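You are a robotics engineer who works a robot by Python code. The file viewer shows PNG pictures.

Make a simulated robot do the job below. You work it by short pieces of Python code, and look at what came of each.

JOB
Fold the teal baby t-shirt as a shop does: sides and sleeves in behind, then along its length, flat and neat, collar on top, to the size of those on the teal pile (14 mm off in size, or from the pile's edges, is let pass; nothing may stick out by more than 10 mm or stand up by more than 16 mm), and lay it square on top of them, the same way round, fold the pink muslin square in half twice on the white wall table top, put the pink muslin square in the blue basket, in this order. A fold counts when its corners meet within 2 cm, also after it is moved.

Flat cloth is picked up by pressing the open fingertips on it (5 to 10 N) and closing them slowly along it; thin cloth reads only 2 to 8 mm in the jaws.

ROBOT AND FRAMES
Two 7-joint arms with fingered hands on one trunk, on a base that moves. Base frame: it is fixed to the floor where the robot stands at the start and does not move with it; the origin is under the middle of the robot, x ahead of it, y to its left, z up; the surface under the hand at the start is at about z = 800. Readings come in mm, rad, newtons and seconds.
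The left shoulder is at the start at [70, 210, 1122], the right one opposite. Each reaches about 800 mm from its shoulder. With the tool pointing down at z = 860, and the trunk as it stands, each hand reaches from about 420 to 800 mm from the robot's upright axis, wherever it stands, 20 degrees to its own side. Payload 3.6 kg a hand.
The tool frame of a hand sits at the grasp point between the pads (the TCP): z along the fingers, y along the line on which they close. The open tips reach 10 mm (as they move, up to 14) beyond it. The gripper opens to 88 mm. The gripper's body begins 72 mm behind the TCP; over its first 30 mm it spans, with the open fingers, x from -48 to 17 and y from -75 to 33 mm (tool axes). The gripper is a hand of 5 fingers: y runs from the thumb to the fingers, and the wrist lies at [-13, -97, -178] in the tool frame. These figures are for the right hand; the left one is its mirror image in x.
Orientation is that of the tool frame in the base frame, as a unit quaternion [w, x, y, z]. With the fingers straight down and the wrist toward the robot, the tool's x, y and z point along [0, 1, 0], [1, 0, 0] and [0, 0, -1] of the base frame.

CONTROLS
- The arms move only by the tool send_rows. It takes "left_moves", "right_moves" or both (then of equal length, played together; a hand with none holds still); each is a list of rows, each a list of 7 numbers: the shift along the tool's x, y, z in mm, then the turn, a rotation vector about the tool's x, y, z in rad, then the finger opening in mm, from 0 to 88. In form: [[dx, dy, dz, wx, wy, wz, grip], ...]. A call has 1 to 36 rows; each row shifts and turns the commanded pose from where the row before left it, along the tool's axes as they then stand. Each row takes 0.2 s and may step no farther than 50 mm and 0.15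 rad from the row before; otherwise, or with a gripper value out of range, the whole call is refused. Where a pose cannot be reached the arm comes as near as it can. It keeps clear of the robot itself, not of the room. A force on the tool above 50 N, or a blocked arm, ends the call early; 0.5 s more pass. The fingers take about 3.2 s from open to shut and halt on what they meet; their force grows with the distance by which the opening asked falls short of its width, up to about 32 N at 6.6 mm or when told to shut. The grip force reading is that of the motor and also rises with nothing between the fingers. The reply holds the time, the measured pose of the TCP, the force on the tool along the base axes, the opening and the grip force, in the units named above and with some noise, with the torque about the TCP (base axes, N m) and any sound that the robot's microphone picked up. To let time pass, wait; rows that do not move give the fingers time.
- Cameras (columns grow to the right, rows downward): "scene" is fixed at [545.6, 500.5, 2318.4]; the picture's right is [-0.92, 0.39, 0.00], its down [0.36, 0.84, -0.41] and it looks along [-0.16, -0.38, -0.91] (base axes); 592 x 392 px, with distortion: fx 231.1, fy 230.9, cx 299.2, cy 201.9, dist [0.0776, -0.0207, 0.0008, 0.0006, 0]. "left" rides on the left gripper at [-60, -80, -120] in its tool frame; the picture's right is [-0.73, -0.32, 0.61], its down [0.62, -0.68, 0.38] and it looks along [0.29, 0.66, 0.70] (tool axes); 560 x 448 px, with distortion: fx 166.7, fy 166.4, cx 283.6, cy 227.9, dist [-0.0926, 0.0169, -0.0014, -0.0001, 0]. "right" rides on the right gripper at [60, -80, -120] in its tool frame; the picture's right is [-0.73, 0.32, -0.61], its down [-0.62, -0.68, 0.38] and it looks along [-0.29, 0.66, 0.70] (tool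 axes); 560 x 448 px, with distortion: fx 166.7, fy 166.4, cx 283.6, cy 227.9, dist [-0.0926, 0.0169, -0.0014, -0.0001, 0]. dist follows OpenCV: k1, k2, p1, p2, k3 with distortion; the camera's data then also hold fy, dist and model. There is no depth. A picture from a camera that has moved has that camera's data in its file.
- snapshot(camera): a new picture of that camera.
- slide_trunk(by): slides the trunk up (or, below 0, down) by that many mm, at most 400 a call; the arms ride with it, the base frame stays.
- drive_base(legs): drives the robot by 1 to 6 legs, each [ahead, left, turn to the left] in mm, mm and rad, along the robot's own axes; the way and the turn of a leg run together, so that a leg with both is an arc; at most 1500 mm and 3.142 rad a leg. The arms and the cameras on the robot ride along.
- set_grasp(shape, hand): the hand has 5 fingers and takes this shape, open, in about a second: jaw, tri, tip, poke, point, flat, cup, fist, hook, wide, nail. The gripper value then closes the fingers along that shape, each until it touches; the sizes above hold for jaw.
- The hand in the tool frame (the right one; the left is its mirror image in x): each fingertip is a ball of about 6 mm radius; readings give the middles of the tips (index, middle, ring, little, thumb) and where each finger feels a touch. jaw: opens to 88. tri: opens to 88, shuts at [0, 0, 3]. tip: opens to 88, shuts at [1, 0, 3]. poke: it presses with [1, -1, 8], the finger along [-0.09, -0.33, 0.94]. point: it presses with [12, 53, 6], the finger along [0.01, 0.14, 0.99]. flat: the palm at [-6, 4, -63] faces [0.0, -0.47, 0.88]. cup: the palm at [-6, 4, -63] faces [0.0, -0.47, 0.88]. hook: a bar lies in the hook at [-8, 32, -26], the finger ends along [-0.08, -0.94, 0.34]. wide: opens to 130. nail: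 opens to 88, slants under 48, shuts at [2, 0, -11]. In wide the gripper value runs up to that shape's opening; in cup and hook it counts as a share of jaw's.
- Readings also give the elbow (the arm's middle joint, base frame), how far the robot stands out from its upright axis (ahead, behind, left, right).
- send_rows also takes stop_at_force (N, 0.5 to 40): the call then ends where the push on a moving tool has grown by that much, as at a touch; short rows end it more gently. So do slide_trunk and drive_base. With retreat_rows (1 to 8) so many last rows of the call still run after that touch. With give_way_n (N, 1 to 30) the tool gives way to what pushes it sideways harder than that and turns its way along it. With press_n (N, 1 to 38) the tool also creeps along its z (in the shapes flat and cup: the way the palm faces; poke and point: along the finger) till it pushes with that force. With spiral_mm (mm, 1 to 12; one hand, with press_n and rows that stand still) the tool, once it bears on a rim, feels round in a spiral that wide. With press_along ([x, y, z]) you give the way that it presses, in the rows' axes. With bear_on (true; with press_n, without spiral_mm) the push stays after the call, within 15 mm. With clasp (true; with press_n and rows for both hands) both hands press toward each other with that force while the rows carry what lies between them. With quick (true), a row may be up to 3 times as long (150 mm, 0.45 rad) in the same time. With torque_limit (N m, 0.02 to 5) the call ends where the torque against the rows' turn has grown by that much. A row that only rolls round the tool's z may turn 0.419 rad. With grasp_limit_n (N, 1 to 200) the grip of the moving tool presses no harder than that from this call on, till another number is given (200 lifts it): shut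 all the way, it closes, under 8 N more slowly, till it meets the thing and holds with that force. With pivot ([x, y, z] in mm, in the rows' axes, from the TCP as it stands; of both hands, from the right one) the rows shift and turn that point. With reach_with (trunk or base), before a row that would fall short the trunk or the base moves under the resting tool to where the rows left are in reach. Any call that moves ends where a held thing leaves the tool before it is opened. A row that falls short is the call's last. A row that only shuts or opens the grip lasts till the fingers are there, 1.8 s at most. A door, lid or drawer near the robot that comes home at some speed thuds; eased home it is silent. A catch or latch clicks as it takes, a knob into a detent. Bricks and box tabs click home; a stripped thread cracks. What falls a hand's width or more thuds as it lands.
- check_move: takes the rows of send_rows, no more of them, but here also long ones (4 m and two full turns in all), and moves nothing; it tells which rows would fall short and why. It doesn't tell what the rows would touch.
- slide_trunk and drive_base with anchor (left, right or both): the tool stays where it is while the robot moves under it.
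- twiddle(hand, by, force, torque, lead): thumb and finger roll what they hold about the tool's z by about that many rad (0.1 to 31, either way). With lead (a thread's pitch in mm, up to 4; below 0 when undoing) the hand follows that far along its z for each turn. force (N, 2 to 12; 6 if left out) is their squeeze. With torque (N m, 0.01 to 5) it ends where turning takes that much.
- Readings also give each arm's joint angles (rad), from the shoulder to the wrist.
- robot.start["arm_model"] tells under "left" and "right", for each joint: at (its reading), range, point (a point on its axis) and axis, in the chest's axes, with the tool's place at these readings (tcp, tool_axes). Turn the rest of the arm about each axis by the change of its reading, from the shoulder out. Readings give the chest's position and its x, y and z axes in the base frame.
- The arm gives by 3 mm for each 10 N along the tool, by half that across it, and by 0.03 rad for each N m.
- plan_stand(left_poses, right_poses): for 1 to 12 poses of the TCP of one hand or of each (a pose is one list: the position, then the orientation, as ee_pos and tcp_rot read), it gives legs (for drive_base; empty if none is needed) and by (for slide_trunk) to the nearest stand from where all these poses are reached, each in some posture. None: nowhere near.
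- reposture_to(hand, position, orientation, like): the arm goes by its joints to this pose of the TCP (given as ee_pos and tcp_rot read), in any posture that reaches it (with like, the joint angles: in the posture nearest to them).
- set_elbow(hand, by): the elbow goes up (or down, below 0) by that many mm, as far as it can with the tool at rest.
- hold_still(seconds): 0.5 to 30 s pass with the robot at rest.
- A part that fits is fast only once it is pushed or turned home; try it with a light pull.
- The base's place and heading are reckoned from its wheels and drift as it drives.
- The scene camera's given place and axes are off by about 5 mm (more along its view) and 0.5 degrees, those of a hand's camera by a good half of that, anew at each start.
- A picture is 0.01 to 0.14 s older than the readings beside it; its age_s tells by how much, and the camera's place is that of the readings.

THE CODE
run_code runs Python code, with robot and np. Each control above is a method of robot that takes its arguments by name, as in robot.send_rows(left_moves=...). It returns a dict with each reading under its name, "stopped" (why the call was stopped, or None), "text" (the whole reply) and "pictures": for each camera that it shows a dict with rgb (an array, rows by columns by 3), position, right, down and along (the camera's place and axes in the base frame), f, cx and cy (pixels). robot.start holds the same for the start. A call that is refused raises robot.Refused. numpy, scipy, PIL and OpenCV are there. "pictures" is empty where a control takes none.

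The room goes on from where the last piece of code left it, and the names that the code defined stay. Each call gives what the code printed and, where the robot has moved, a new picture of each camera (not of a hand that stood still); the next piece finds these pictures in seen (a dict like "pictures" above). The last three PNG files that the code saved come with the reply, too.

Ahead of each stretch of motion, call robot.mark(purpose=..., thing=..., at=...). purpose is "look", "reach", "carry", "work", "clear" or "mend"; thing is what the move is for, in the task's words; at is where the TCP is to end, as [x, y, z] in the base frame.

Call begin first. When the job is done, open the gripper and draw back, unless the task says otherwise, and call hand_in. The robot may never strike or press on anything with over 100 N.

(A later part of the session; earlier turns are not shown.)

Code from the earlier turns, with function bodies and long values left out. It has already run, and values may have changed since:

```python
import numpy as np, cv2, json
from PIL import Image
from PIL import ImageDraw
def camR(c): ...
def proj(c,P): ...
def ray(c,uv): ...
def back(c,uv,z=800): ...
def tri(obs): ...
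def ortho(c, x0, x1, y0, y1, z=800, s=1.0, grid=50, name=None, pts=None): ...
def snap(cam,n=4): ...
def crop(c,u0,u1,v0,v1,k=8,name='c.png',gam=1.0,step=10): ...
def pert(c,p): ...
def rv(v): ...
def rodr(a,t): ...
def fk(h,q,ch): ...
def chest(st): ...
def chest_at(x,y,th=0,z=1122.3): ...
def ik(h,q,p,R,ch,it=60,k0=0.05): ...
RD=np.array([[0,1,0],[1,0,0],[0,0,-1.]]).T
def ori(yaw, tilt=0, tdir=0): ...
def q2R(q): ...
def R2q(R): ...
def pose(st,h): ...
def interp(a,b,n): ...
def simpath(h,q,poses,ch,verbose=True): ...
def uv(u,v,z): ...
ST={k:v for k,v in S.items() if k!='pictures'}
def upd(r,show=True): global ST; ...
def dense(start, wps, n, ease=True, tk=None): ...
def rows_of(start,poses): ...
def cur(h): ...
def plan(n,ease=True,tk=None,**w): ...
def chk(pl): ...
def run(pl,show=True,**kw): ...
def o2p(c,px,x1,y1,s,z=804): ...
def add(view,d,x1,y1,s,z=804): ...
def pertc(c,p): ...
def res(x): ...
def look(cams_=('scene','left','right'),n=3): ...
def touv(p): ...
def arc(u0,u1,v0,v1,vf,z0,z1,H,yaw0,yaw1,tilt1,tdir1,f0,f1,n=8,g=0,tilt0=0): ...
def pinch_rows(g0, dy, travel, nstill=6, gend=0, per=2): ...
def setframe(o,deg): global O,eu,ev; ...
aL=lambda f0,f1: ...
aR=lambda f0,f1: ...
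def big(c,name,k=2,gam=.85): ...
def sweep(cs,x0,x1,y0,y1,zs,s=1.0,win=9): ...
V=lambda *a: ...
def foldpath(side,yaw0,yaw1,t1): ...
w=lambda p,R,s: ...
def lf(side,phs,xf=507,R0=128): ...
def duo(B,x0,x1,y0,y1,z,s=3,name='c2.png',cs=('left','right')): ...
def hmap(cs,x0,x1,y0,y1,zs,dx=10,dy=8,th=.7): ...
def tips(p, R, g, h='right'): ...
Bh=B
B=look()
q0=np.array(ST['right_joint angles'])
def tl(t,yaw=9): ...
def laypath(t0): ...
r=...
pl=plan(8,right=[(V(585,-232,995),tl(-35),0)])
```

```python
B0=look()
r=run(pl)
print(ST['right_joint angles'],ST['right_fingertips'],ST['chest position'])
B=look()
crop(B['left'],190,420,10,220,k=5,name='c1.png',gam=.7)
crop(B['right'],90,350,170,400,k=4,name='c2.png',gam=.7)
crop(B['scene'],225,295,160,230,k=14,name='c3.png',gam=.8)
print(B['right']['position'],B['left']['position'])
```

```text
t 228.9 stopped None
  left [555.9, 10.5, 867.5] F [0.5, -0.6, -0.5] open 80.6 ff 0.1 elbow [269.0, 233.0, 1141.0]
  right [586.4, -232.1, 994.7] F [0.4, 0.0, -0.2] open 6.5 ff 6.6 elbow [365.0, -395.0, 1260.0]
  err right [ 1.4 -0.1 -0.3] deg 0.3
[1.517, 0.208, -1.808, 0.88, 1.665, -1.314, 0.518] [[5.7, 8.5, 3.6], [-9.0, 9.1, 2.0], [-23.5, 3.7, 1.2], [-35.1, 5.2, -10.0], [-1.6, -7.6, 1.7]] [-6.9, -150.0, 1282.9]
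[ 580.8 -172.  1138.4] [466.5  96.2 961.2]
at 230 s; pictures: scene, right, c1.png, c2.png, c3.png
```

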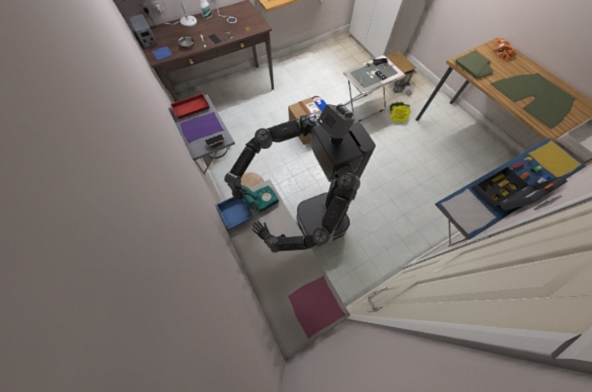

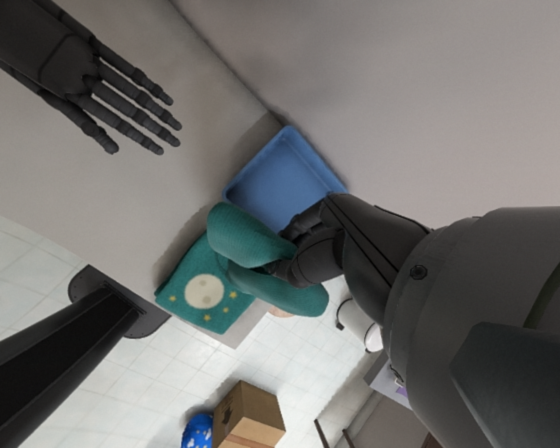

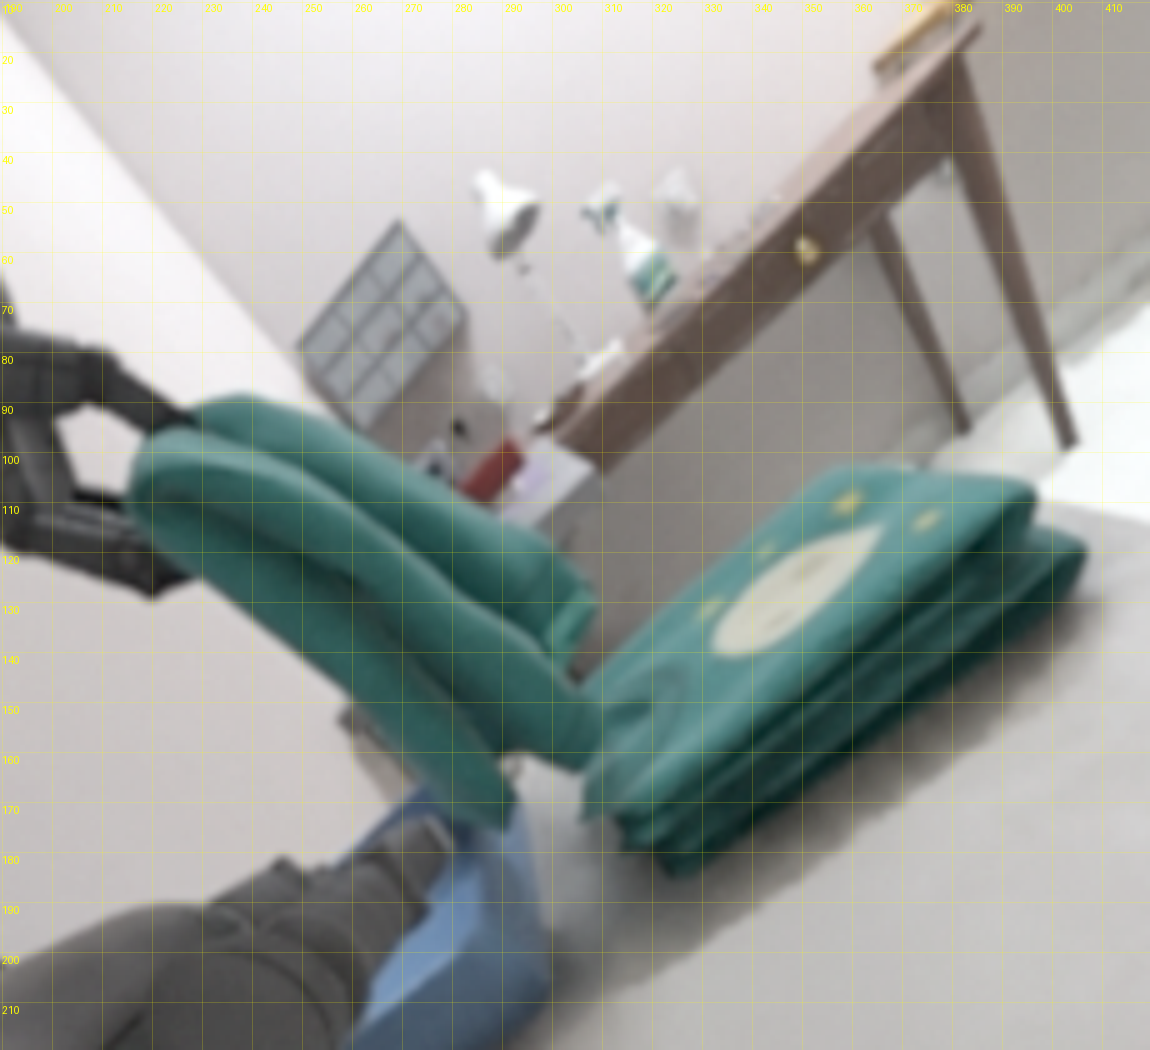

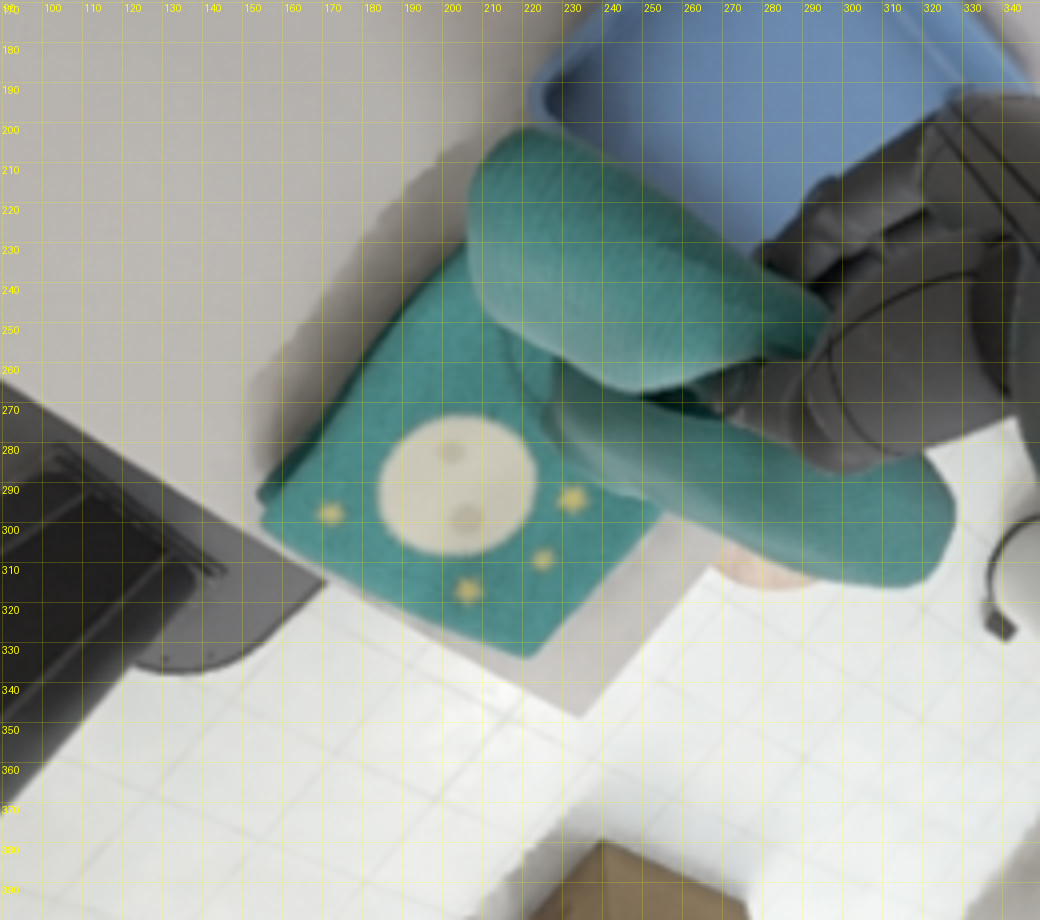

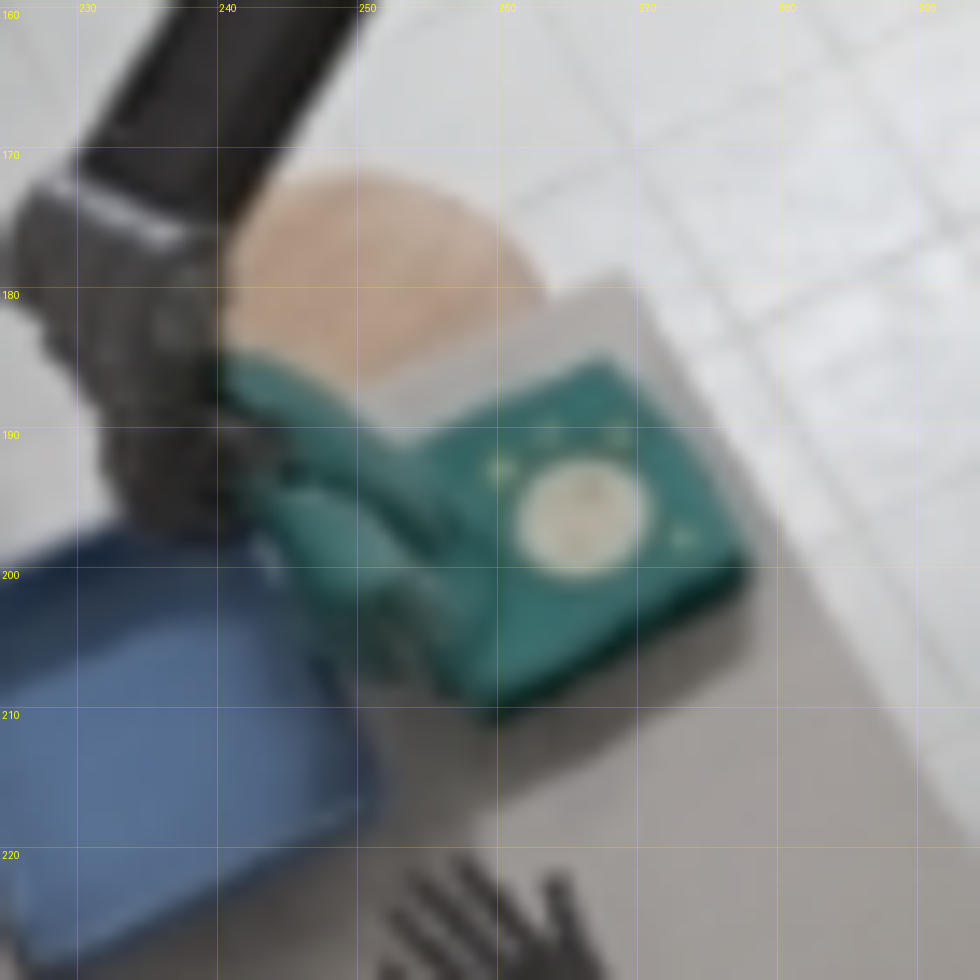

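```python
Bn=B
L_,R_,S_=B['left'],B['right'],B['scene']
print('fold L',tri([(L_,(219,103)),(R_,(214,208))]))
print('fold R',tri([(L_,(238,90)),(R_,(324,307))]))
# pile features
print('star s',tri([(L_,(375,113.7)),(R_,(172,298))]))
print('star b',tri([(L_,(359,110.3)),(R_,(206.3,317.3))]))
print('star c',tri([(L_,(331.7,131.3)),(R_,(232.5,294))]))
print('moon',tri([(L_,(349,128)),(R_,(203.7,290.7))]))
def epi(c1,uv,c2,ds):
    d=ray(c1,[uv])[0]; d=d/np.linalg.norm(d)
    for s in ds:
        P=c1['position']+d*s; print('   ',P.round(),[proj(c,P).round(1) for c in c2])
for nm,uv_ in [('hemL',(305,163)),('hemR',(308,130)),('shoulderL',(290,175))]:
    print(nm); epi(L_,uv_,[R_,S_],range(280,440,20))
def enh(c,u0,u1,v0,v1,k,name,lo=0,hi=140):
    d=dict(c); d['rgb']=np.clip((c['rgb'].astype(float)-lo)/(hi-lo)*255,0,255); crop(d,u0,u1,v0,v1,k,name,gam=.9,step=5)
B8=look(n=8)
enh(B8['left'],255,335,100,185,12,'c1.png',10,130)
enh(B8['right'],200,280,235,305,14,'c2.png',10,150)
enh(B8['scene'],235,270,180,215,26,'c3.png',10,140)
```

```text
fold L (array([ 574. , -162.8, 1005.5]), [array([-0.6,  0.7]), array([-0.8,  1.5])])
fold R (array([ 582.4, -292.6, 1013.5]), [array([-0.7,  1.4]), array([-1.2,  2.8])])
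star s (array([ 414.1, -214.9,  839.9]), [array([ 0.3, -0.6]), array([ 0.4, -0.5])])
star b (array([ 424.1, -282.6,  838.1]), [array([ 0.4, -0.7]), array([ 0.4, -0.6])])
star c (array([ 485.2, -285. ,  836.9]), [array([ 0.2, -0.3]), array([ 0.2, -0.4])])
moon (array([ 455.8, -243.9,  835.5]), [array([ 0.2, -0.4]), array([ 0.2, -0.3])])
hemL
    [ 536. -157.  865.] [array([199.6, 224.8]), array([258.9, 209.8])]
    [ 541. -175.  858.] [array([211.1, 230.8]), array([257.5, 208.2])]
    [ 546. -193.  851.] [array([221.7, 236.4]), array([256.1, 206.6])]
    [ 551. -211.  844.] [array([231.6, 241.5]), array([254.8, 205.1])]
    [ 556. -230.  837.] [array([240.7, 246.2]), array([253.4, 203.5])]
    [ 561. -248.  830.] [array([249.1, 250.5]), array([252.1, 202. ])]
    [ 566. -266.  823.] [array([256.9, 254.5]), array([250.8, 200.5])]
    [ 571. -284.  816.] [array([264.2, 258.2]), array([249.5, 199.1])]
hemR
    [ 506. -173.  897.] [array([187.1, 250.5]), array([261.8, 204.3])]
    [ 509. -193.  892.] [array([199.9, 258.1]), array([260.5, 202.4])]
    [ 511. -212.  887.] [array([211.7, 265.2]), array([259.3, 200.4])]
    [ 514. -231.  883.] [array([222.8, 271.6]), array([258.1, 198.5])]
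    [ 517. -250.  878.] [array([233.1, 277.6]), array([256.9, 196.6])]
    [ 520. -270.  874.] [array([242.7, 283. ]), array([255.7, 194.7])]
    [ 523. -289.  869.] [array([251.6, 288. ]), array([254.6, 192.9])]
    [ 526. -308.  864.] [array([259.9, 292.7]), array([253.4, 191. ])]
shoulderL
    [ 565. -149.  867.] [array([209.9, 208.1]), array([255.2, 212.3])]
    [ 572. -166.  860.] [array([221.7, 213.7]), array([253.6, 210.8])]
    [ 579. -183.  853.] [array([232.6, 218.9]), array([252. , 209.4])]
    [ 586. -201.  847.] [array([242.7, 223.7]), array([250.3, 208. ])]
    [ 593. -218.  840.] [array([252. , 228.1]), array([248.8, 206.6])]
    [ 600. -236.  833.] [array([260.6, 232.1]), array([247.2, 205.2])]
    [ 607. -253.  827.] [array([268.6, 235.9]), array([245.7, 203.8])]
    [ 614. -271.  820.] [array([276. , 239.4]), array([244.1, 202.5])]
at 230 s; pictures: c1.png, c2.png, c3.png
```

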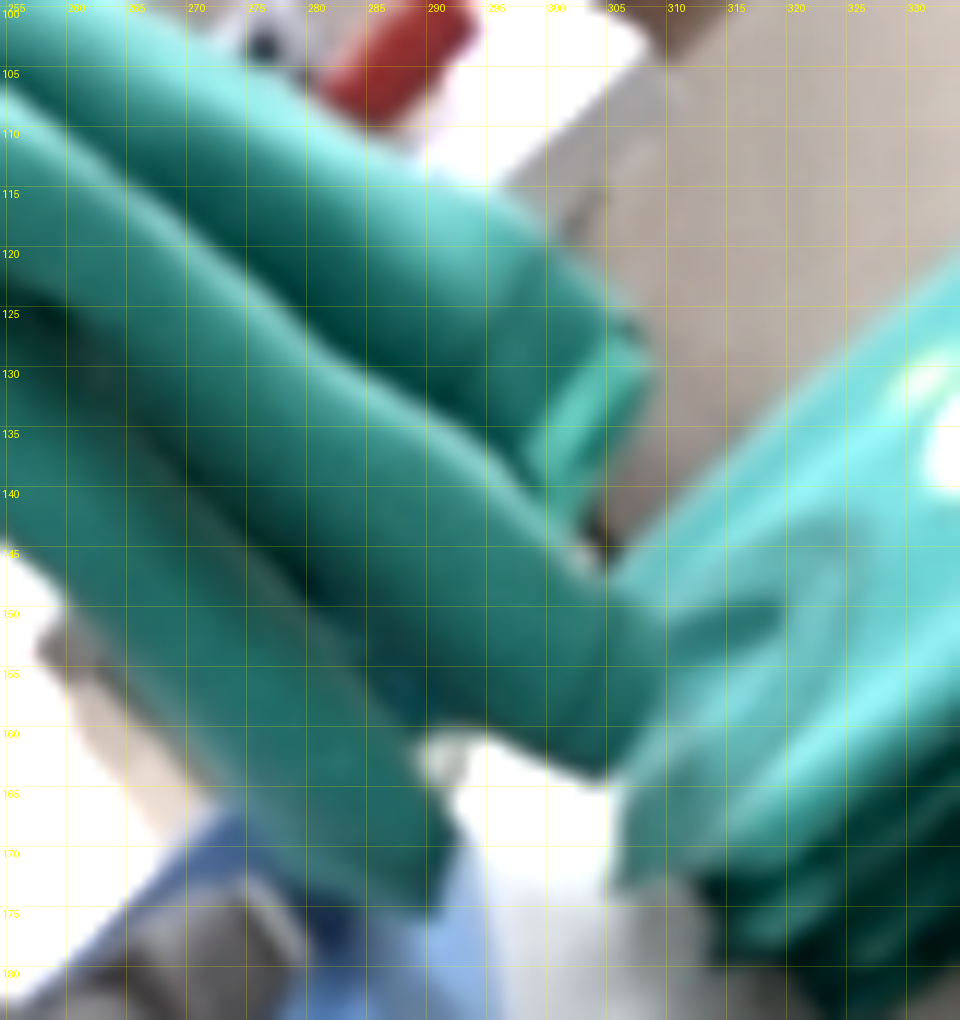

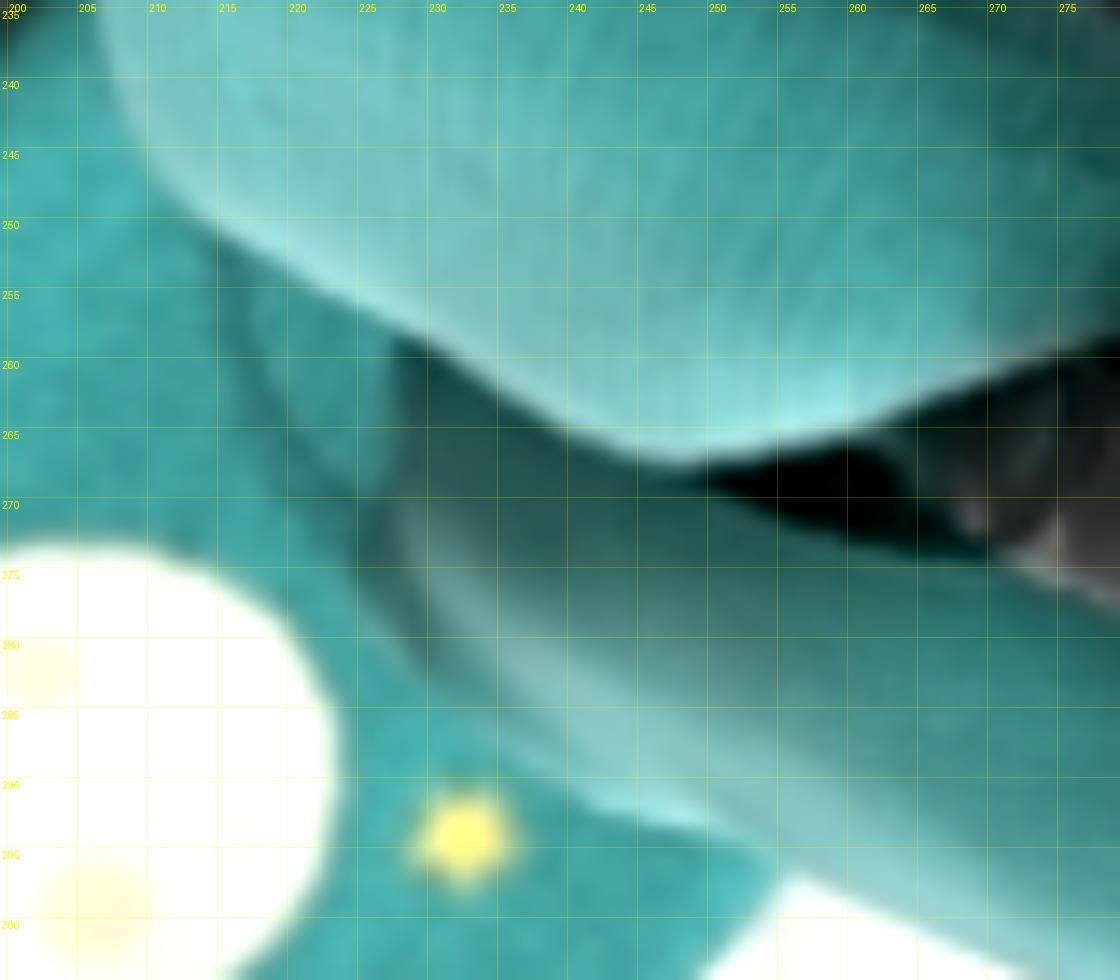

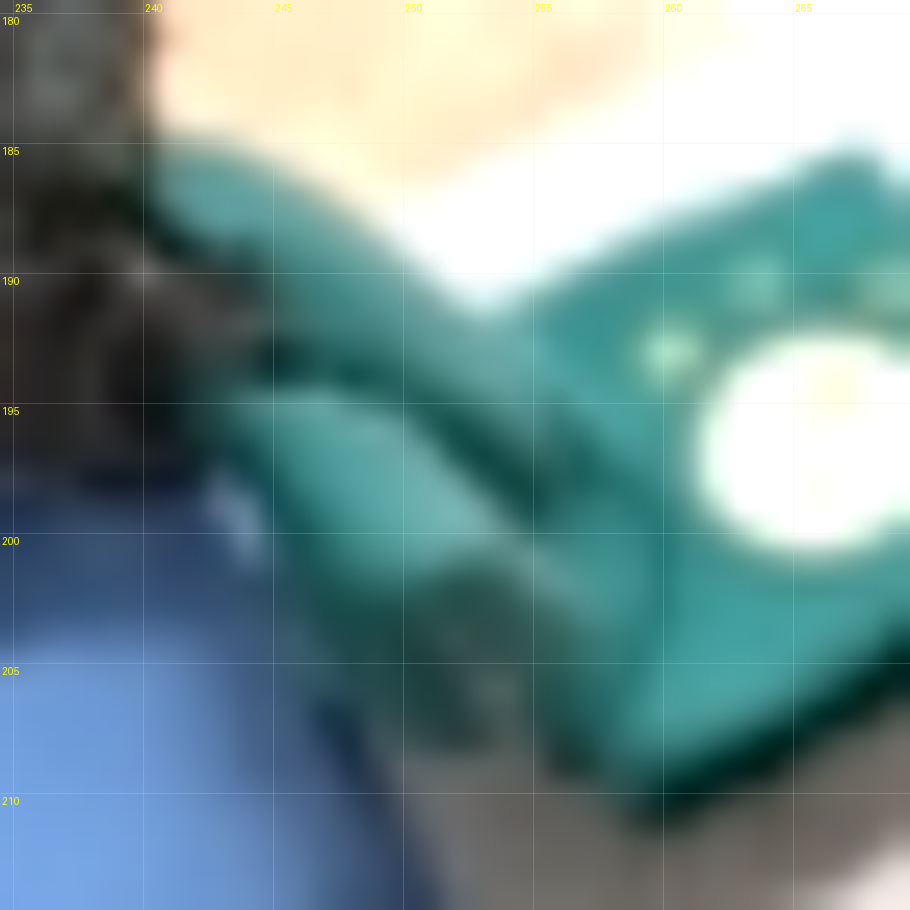

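```python
def epidraw(c1,uvs,c2,box,k,name,dr=(150,520),lo=5,hi=150):
    u0,u1,v0,v1=box
    d=dict(c2); d['rgb']=np.clip((c2['rgb'].astype(float)-lo)/(hi-lo)*255,0,255); crop(d,u0,u1,v0,v1,k,name,gam=.9,step=10)
    I=Image.open(name); D=ImageDraw.Draw(I)
    for uv_,col in zip(uvs,['red','magenta','cyan','orange','white']):
        r_=ray(c1,[uv_])[0]; r_=r_/np.linalg.norm(r_)
        for s in range(dr[0],dr[1],10):
            P=c1['position']+r_*s; u,v=proj(c2,P); X=(u-u0+.5)*k;Y=(v-v0+.5)*k
            D.ellipse([X-2,Y-2,X+2,Y+2],fill=col)
            if s%40==0: D.text((X+3,Y+3),'%d,%d,%d'%tuple(P),fill=col)
    I.save(name)
epidraw(Bh['left'],[(278,191),(315,183),(320,165),(219,82),(288,68)],Bh['right'],(185,365,170,335),6,'c1.png',dr=(160,440))
epidraw(B0['right'],[(210,300),(216,285),(200,232),(325,312)],B0['left'],(205,345,55,195),7,'c2.png',dr=(100,330))
enh(B0['right'],170,340,210,335,6,'c3.png',10,150)
```

```text
at 230 s; pictures: c1.png, c2.png, c3.png
```

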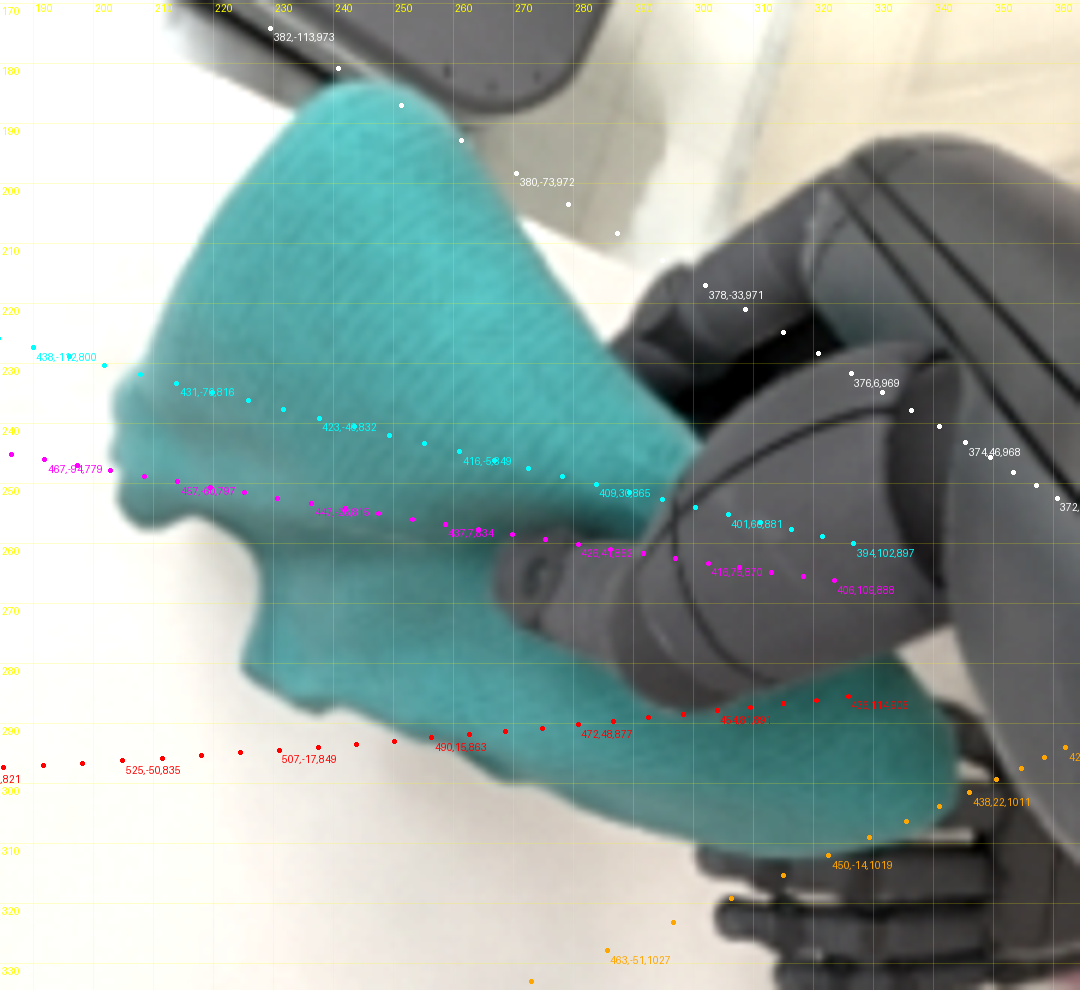

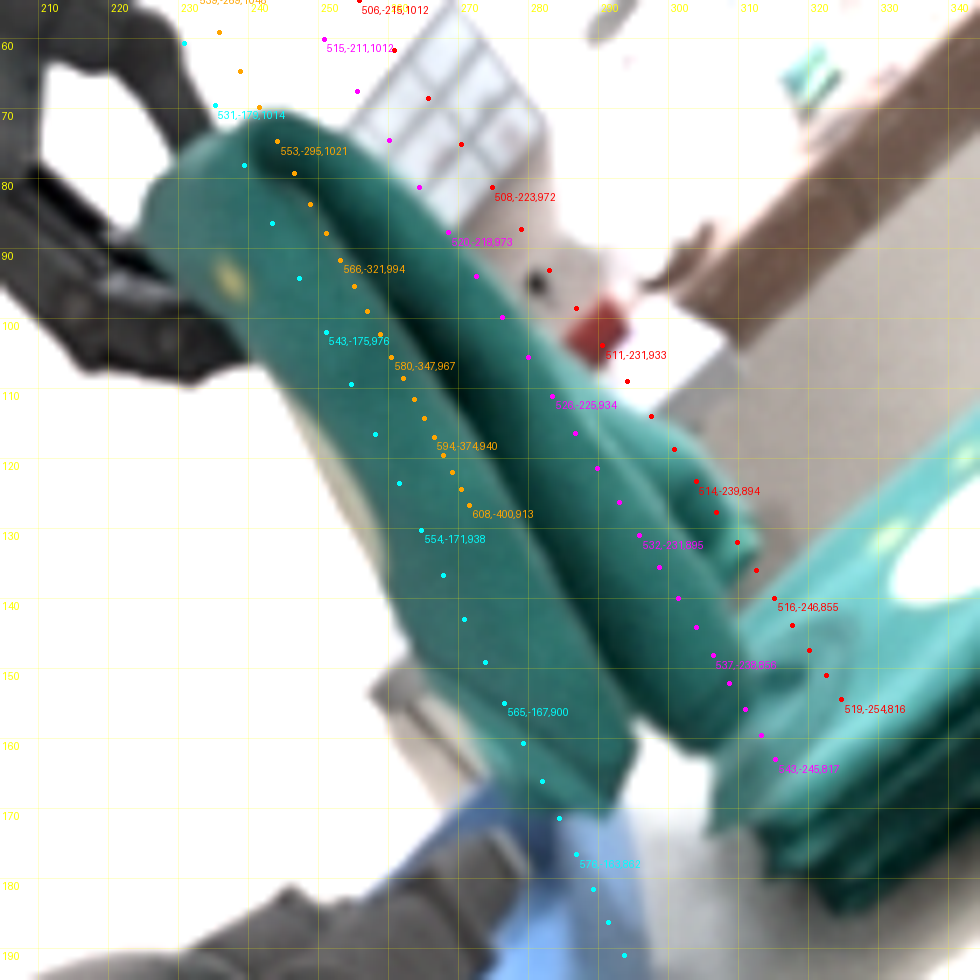

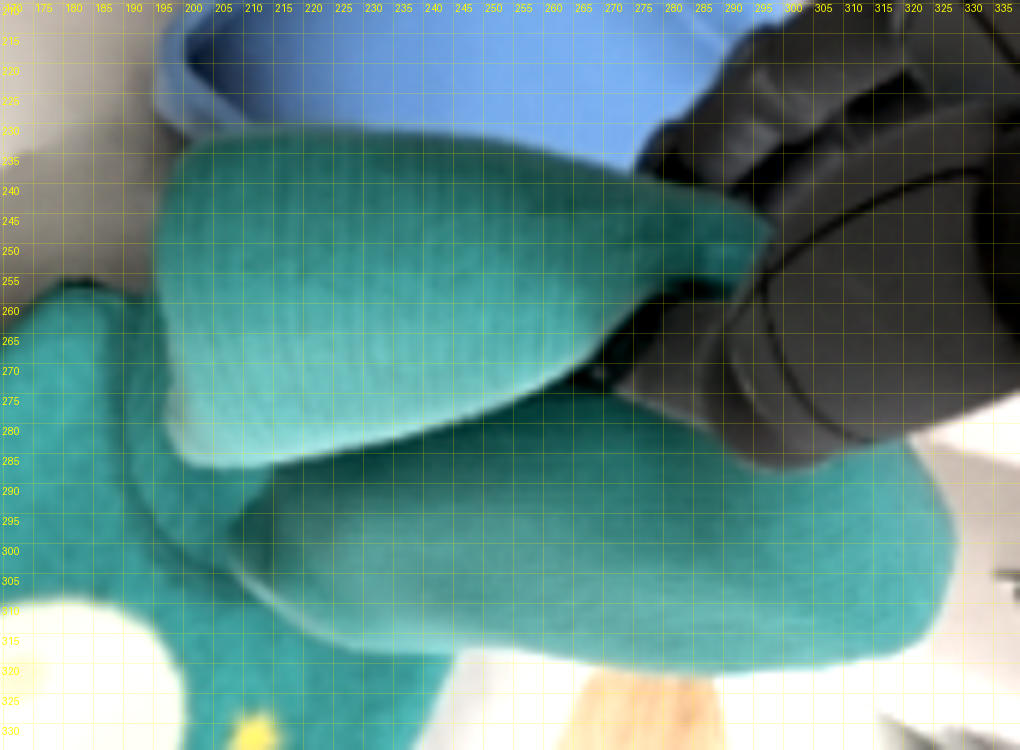

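```python
def RF(h,beta,th,psi=9):
    s=1 if h=='right' else -1
    return rv([0,0,np.radians(psi)])@rv([0,-np.radians(th),0])@rv([np.radians(beta)*s,0,0])@RD
ea=V(np.cos(np.radians(9)),np.sin(np.radians(9)),0); eb=V(-ea[1],ea[0],0)
qR=np.array(ST['right_joint angles']); qL=np.array(ST['left_joint angles'])
def sm(o): return ' '.join('%d/%.2f'%(x[1],x[2]) for x in o)
C=V(515,-10,832)
for bx,by,cz in [(-13,-152,1283),(30,-60,1283),(60,-40,1283),(60,-40,1350),(90,-30,1300),(30,-20,1250)]:
    ch=chest_at(bx,by,0,cz)
    for be in [45,55]:
        o=simpath('right',qR,[(V(480,-15,960),RF('right',0,-45)),(V(470,-17,900),RF('right',0,-55)),(C,RF('right',0,-60)),(C-48*eb,RF('right',be,-55)),(V(450,-20,925)-48*eb,RF('right',be,-35)),(V(430,-25,1000)-48*eb,RF('right',be,0))],ch,False)
        o2=simpath('left',qL,[(V(500,200,900),ori(-70,0,0)),(C+100*eb,RF('left',be,-55)),(C+48*eb,RF('left',be,-55)),(V(450,-20,925)+48*eb,RF('left',be,-35)),(V(430,-25,1000)+48*eb,RF('left',be,0))],ch,False)
        print(bx,by,cz,be,'R',sm(o),'| L',sm(o2),o2[2][3][3].round())
```

```text
-13 -152 1283 45 R 59/0.02 122/0.03 131/0.04 106/0.27 0/0.69 0/0.51 | L 0/0.41 0/0.26 0/0.32 0/0.70 0/0.25 [ 270.  212. 1115.]
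-13 -152 1283 55 R 59/0.02 122/0.03 131/0.04 107/0.09 1376/0.02 1611/0.02 | L 0/0.41 0/0.32 0/0.39 0/0.71 0/0.31 [ 246.  225. 1100.]
30 -60 1283 45 R 0/0.14 0/0.06 44/0.02 30/0.35 0/0.65 0/0.26 | L 0/0.69 0/0.48 0/0.50 0/0.50 0/0.08 [ 299.  311. 1105.]
30 -60 1283 55 R 0/0.14 0/0.06 44/0.02 30/0.44 0/0.73 0/0.32 | L 0/0.69 0/0.58 0/0.61 0/0.49 0/0.13 [ 274.  322. 1091.]
60 -40 1283 45 R 0/0.18 0/0.13 11/0.02 0/0.41 0/0.61 0/0.16 | L 0/0.72 0/0.54 0/0.55 0/0.40 12/0.02 [ 317.  340. 1101.]
60 -40 1283 55 R 0/0.18 0/0.13 11/0.02 0/0.50 0/0.61 0/0.22 | L 0/0.72 0/0.66 0/0.68 0/0.39 0/0.05 [ 293.  352. 1090.]
60 -40 1350 45 R 0/0.22 0/0.14 44/0.06 34/0.38 0/0.71 0/0.33 | L 0/0.82 0/0.55 0/0.57 0/0.58 0/0.19 [ 310.  300. 1133.]
60 -40 1350 55 R 0/0.22 0/0.14 44/0.06 34/0.45 0/0.80 0/0.41 | L 0/0.82 0/0.64 0/0.66 0/0.60 0/0.26 [ 286.  310. 1121.]
90 -30 1300 45 R 0/0.22 0/0.18 0/0.04 0/0.47 0/0.53 0/0.11 | L 0/0.64 0/0.60 0/0.60 0/0.35 26/0.02 [ 331.  353. 1106.]
90 -30 1300 55 R 0/0.22 0/0.18 0/0.04 0/0.55 0/0.54 0/0.18 | L 0/0.64 0/0.73 0/0.74 0/0.36 0/0.04 [ 308.  364. 1098.]
30 -20 1250 45 R 0/0.13 0/0.08 32/0.02 29/0.34 0/0.63 0/0.19 | L 0/0.69 0/0.50 0/0.51 0/0.43 0/0.02 [ 313.  347. 1085.]
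30 -20 1250 55 R 0/0.13 0/0.08 32/0.02 28/0.43 0/0.64 0/0.24 | L 0/0.69 0/0.63 0/0.64 0/0.41 0/0.06 [ 289.  361. 1071.]
at 230 s; pictures: none, as the robot has not moved
```

```python
robot.mark(purpose='mend',thing='folded teal baby t-shirt',at=[475,-18,975])
pl=plan(14,right=[(V(490,-185,1002),RF('right',0,-42),0),(V(402,-130,980),RF('right',0,-50),0)],left=[(V(470,60,875),ori(-73,16,-73),88),(V(395,85,870),ori(-76,18,-76),88)])
chk(pl)
r=run(pl)
if not r['stopped']:
    r=upd(robot.drive_base(legs=[[73,112,0]]))
print(ST['robot x, y, heading'],ST['chest position'],ST['right_joint angles'])
B=look()
big(B['left'],'left.png'); big(B['right'],'right.png')
```

```text
right_moves max step 26.1 rot 0.034
left_moves max step 22.0 rot 0.015
every row is in reach
left fingertips at the last pose, as now bent (base frame): [[402.0, 15.0, 915.0], [423.0, 10.0, 914.0], [438.0, 22.0, 915.0], [452.0, 47.0, 919.0], [370.0, 45.0, 922.0]]
right fingertips at the last pose, as now bent (base frame): [[404.0, -123.0, 972.0], [407.0, -138.0, 972.0], [408.0, -152.0, 978.0], [418.0, -163.0, 983.0], [396.0, -132.0, 985.0]]
t 233.5 stopped None
  left [395.0, 85.4, 870.0] F [0.9, -0.9, 0.0] open 80.6 ff 0.1 elbow [149.0, 333.0, 1175.0]
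  right [401.5, -129.6, 980.7] F [1.3, -0.4, -0.3] open 6.5 ff 7.0 elbow [367.0, -379.0, 1287.0]
  err right [-0.5  0.4  0.7] deg 0.3
  err left [0.  0.4 0. ] deg 0.3
t 235.6 stopped None
  left [465.7, 196.7, 870.6] F [0.5, -0.7, -0.3] open 80.6 ff 0.1 elbow [221.0, 446.0, 1175.0]
  right [472.7, -18.4, 981.0] F [1.6, -0.1, -1.0] open 6.5 ff 6.7 elbow [438.0, -268.0, 1287.0]
[59.5, -40.3, -0.0] [62.9, -37.8, 1282.7] [1.627, 0.152, -2.014, 1.452, 1.902, -1.248, 1.033]
at 237 s; pictures: scene, right, left, left.png, right.png
```

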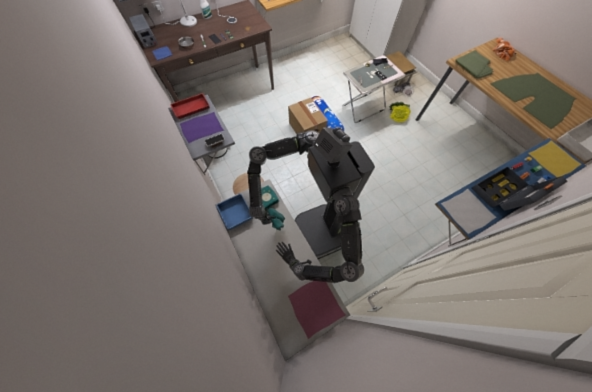

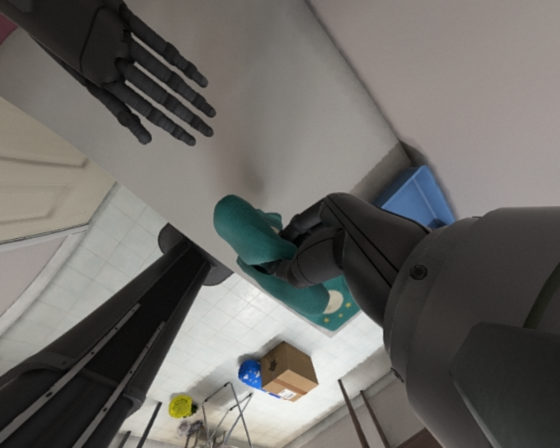

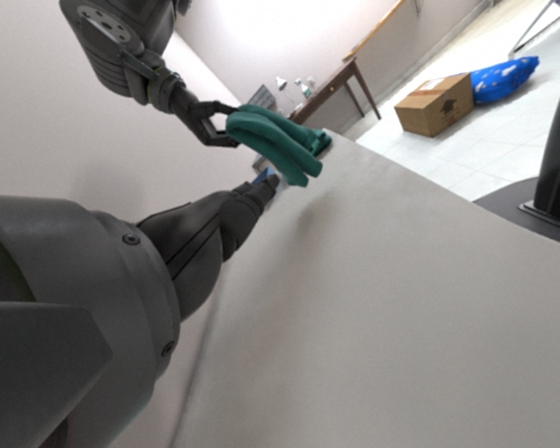

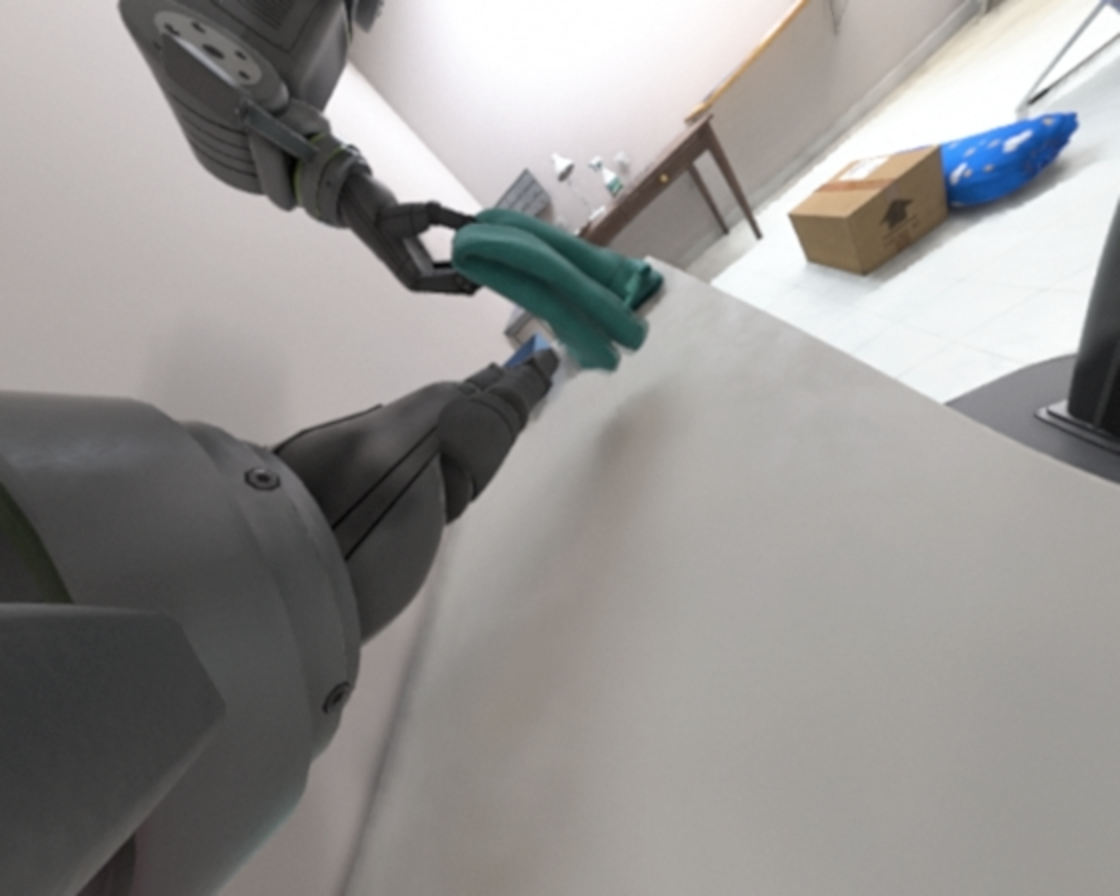

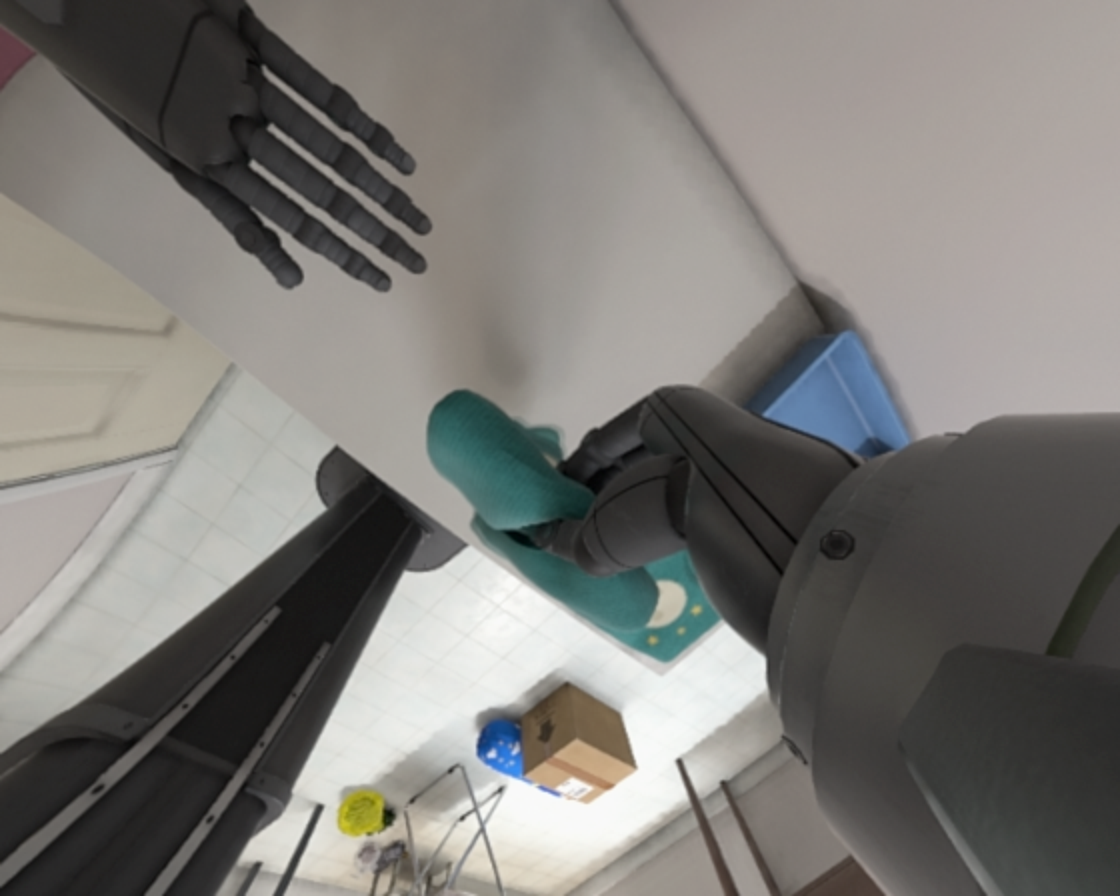

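```python
L_,R_,S_=B['left'],B['right'],B['scene']
enh(L_,210,345,90,200,8,'c1.png',5,150)
enh(S_,245,305,190,245,16,'c2.png',5,150)
for nm,uv_ in [('neck',(305,184)),('hemL',(320,173)),('hemR',(325,133))]:
    print(nm); epi(L_,uv_,[R_,S_],range(260,400,20))
```

```text
neck
    [448.  63. 859.] [array([223.7, 195.5]), array([282.9, 234.1])]
    [453.  45. 852.] [array([235. , 201.9]), array([281.2, 232.3])]
    [458.  27. 844.] [array([245.5, 207.7]), array([279.6, 230.5])]
    [463.   9. 837.] [array([255.1, 213.1]), array([278. , 228.8])]
    [468.  -9. 829.] [array([264., 218.]), array([276.5, 227.1])]
    [473. -26. 821.] [array([272.2, 222.6]), array([274.9, 225.4])]
    [478. -44. 814.] [array([279.8, 226.8]), array([273.4, 223.7])]
hemL
    [421.  58. 857.] [array([213.5, 208.9]), array([286.4, 232. ])]
    [424.  40. 849.] [array([224.2, 215.5]), array([285. , 230.1])]
    [427.  21. 842.] [array([234.1, 221.5]), array([283.6, 228.2])]
    [430.   3. 834.] [array([243.3, 227.1]), array([282.3, 226.3])]
    [433. -15. 826.] [array([251.7, 232.2]), array([280.9, 224.5])]
    [436. -33. 818.] [array([259.5, 236.9]), array([279.7, 222.7])]
    [439. -51. 810.] [array([266.7, 241.2]), array([278.4, 221. ])]
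hemR
    [385.  42. 894.] [array([195.9, 238.5]), array([290.5, 226.1])]
    [386.  23. 889.] [array([207.4, 246.9]), array([289.3, 223.8])]
    [386.   4. 884.] [array([218. , 254.5]), array([288.2, 221.5])]
    [386. -16. 879.] [array([227.8, 261.6]), array([287.1, 219.2])]
    [386. -35. 874.] [array([237. , 268.1]), array([286.1, 217. ])]
    [386. -55. 869.] [array([245.5, 274. ]), array([285. , 214.7])]
    [387. -74. 864.] [array([253.4, 279.5]), array([284. , 212.6])]
at 237 s; pictures: c1.png, c2.png
```

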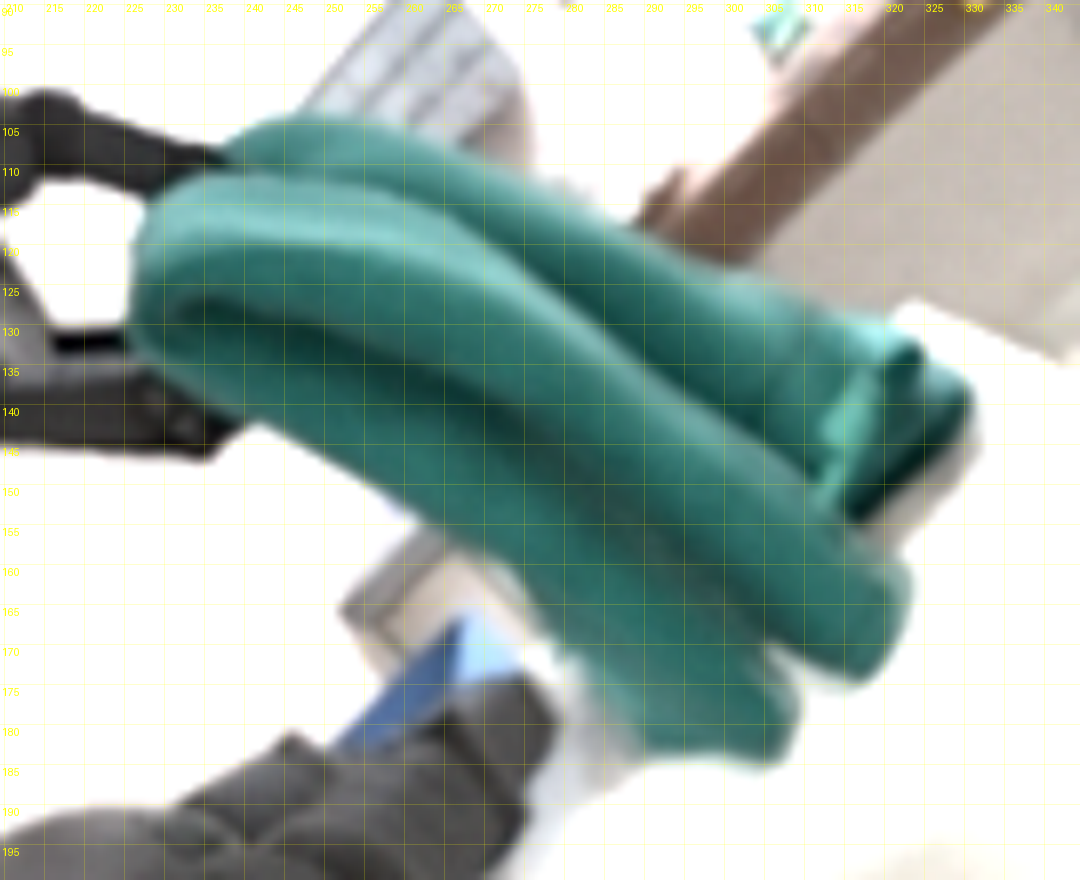

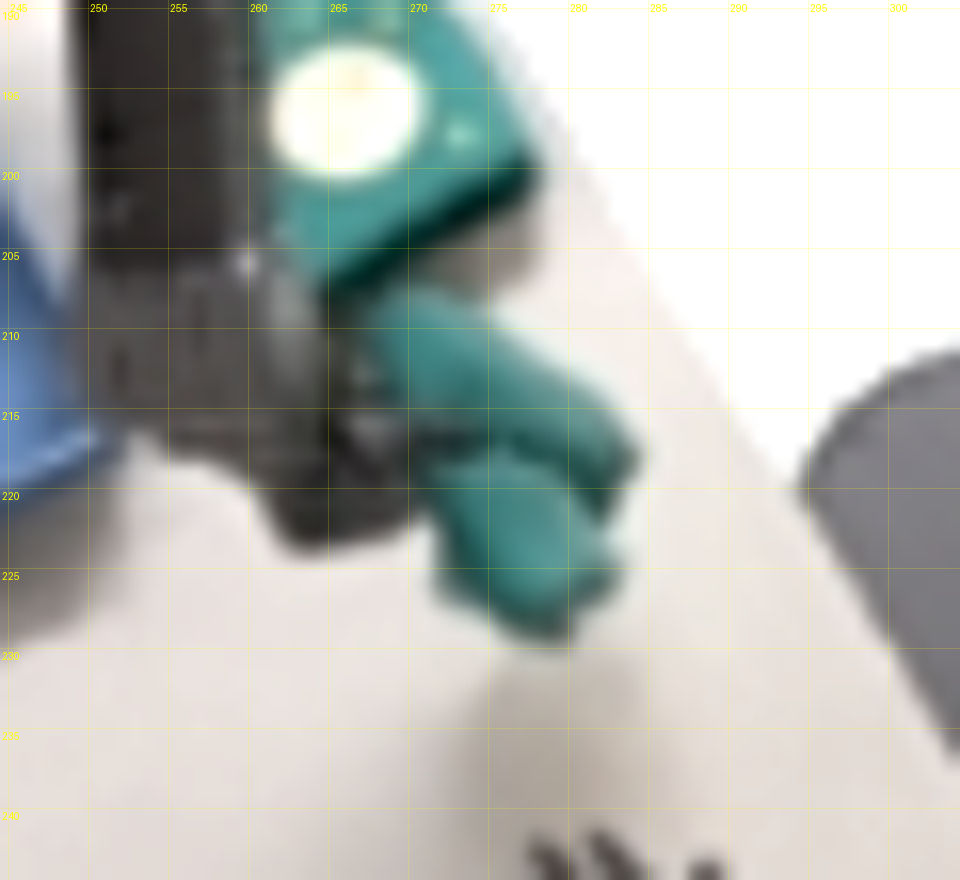

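```python
robot.mark(purpose='mend',thing='folded teal baby t-shirt',at=[528,-12,845])
pl=plan(22,right=[(V(425,-28,968),RF('right',0,-50),0),(V(408,-31,945),RF('right',0,-50),0),(V(442,-26,922),RF('right',0,-52),0),(V(482,-19,890),RF('right',0,-53),0),(V(512,-14,860),RF('right',0,-53),0),(V(528,-12,845),RF('right',0,-53),0)])
chk(pl)
o=simpath('right',ST['right_joint angles'],[x[:2] for x in pl['right'][3::3]],chest(ST))
```

```text
right_moves max step 20.5 rot 0.015
every row is in reach
right fingertips at the last pose, as now bent (base frame): [[531.0, -5.0, 836.0], [533.0, -20.0, 836.0], [535.0, -34.0, 842.0], [545.0, -44.0, 847.0], [523.0, -13.0, 849.0]]
right [454. -22. 979.] err 0.0 q [1.63, 0.18, -2.02, 1.54, 1.87, -1.23, 1.1] marg 0.18 elbow [ 439. -276. 1287.]
right [425. -28. 968.] err 0.0 q [1.62, 0.21, -2.03, 1.66, 1.81, -1.19, 1.19] marg 0.22 elbow [ 438. -285. 1284.]
right [421. -29. 933.] err 0.0 q [1.53, 0.19, -2.04, 1.61, 1.76, -1.17, 1.18] marg 0.24 elbow [ 437. -281. 1256.]
right [467. -22. 902.] err 0.0 q [1.41, 0.11, -2.0, 1.27, 1.78, -1.25, 0.96] marg 0.17 elbow [ 434. -254. 1220.]
right [501. -16. 871.] err 0.0 q [1.3, -0.0, -1.96, 0.95, 1.78, -1.29, 0.78] marg 0.12 elbow [ 424. -220. 1189.]
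right [520. -13. 853.] err 0.0 q [1.22, -0.1, -1.92, 0.69, 1.76, -1.33, 0.63] marg 0.09 elbow [ 412. -190. 1168.]
right [528. -12. 845.] err 0.0 q [1.17, -0.17, -1.87, 0.52, 1.72, -1.35, 0.54] marg 0.06 elbow [ 402. -169. 1158.]
at 237 s; pictures: scene
```

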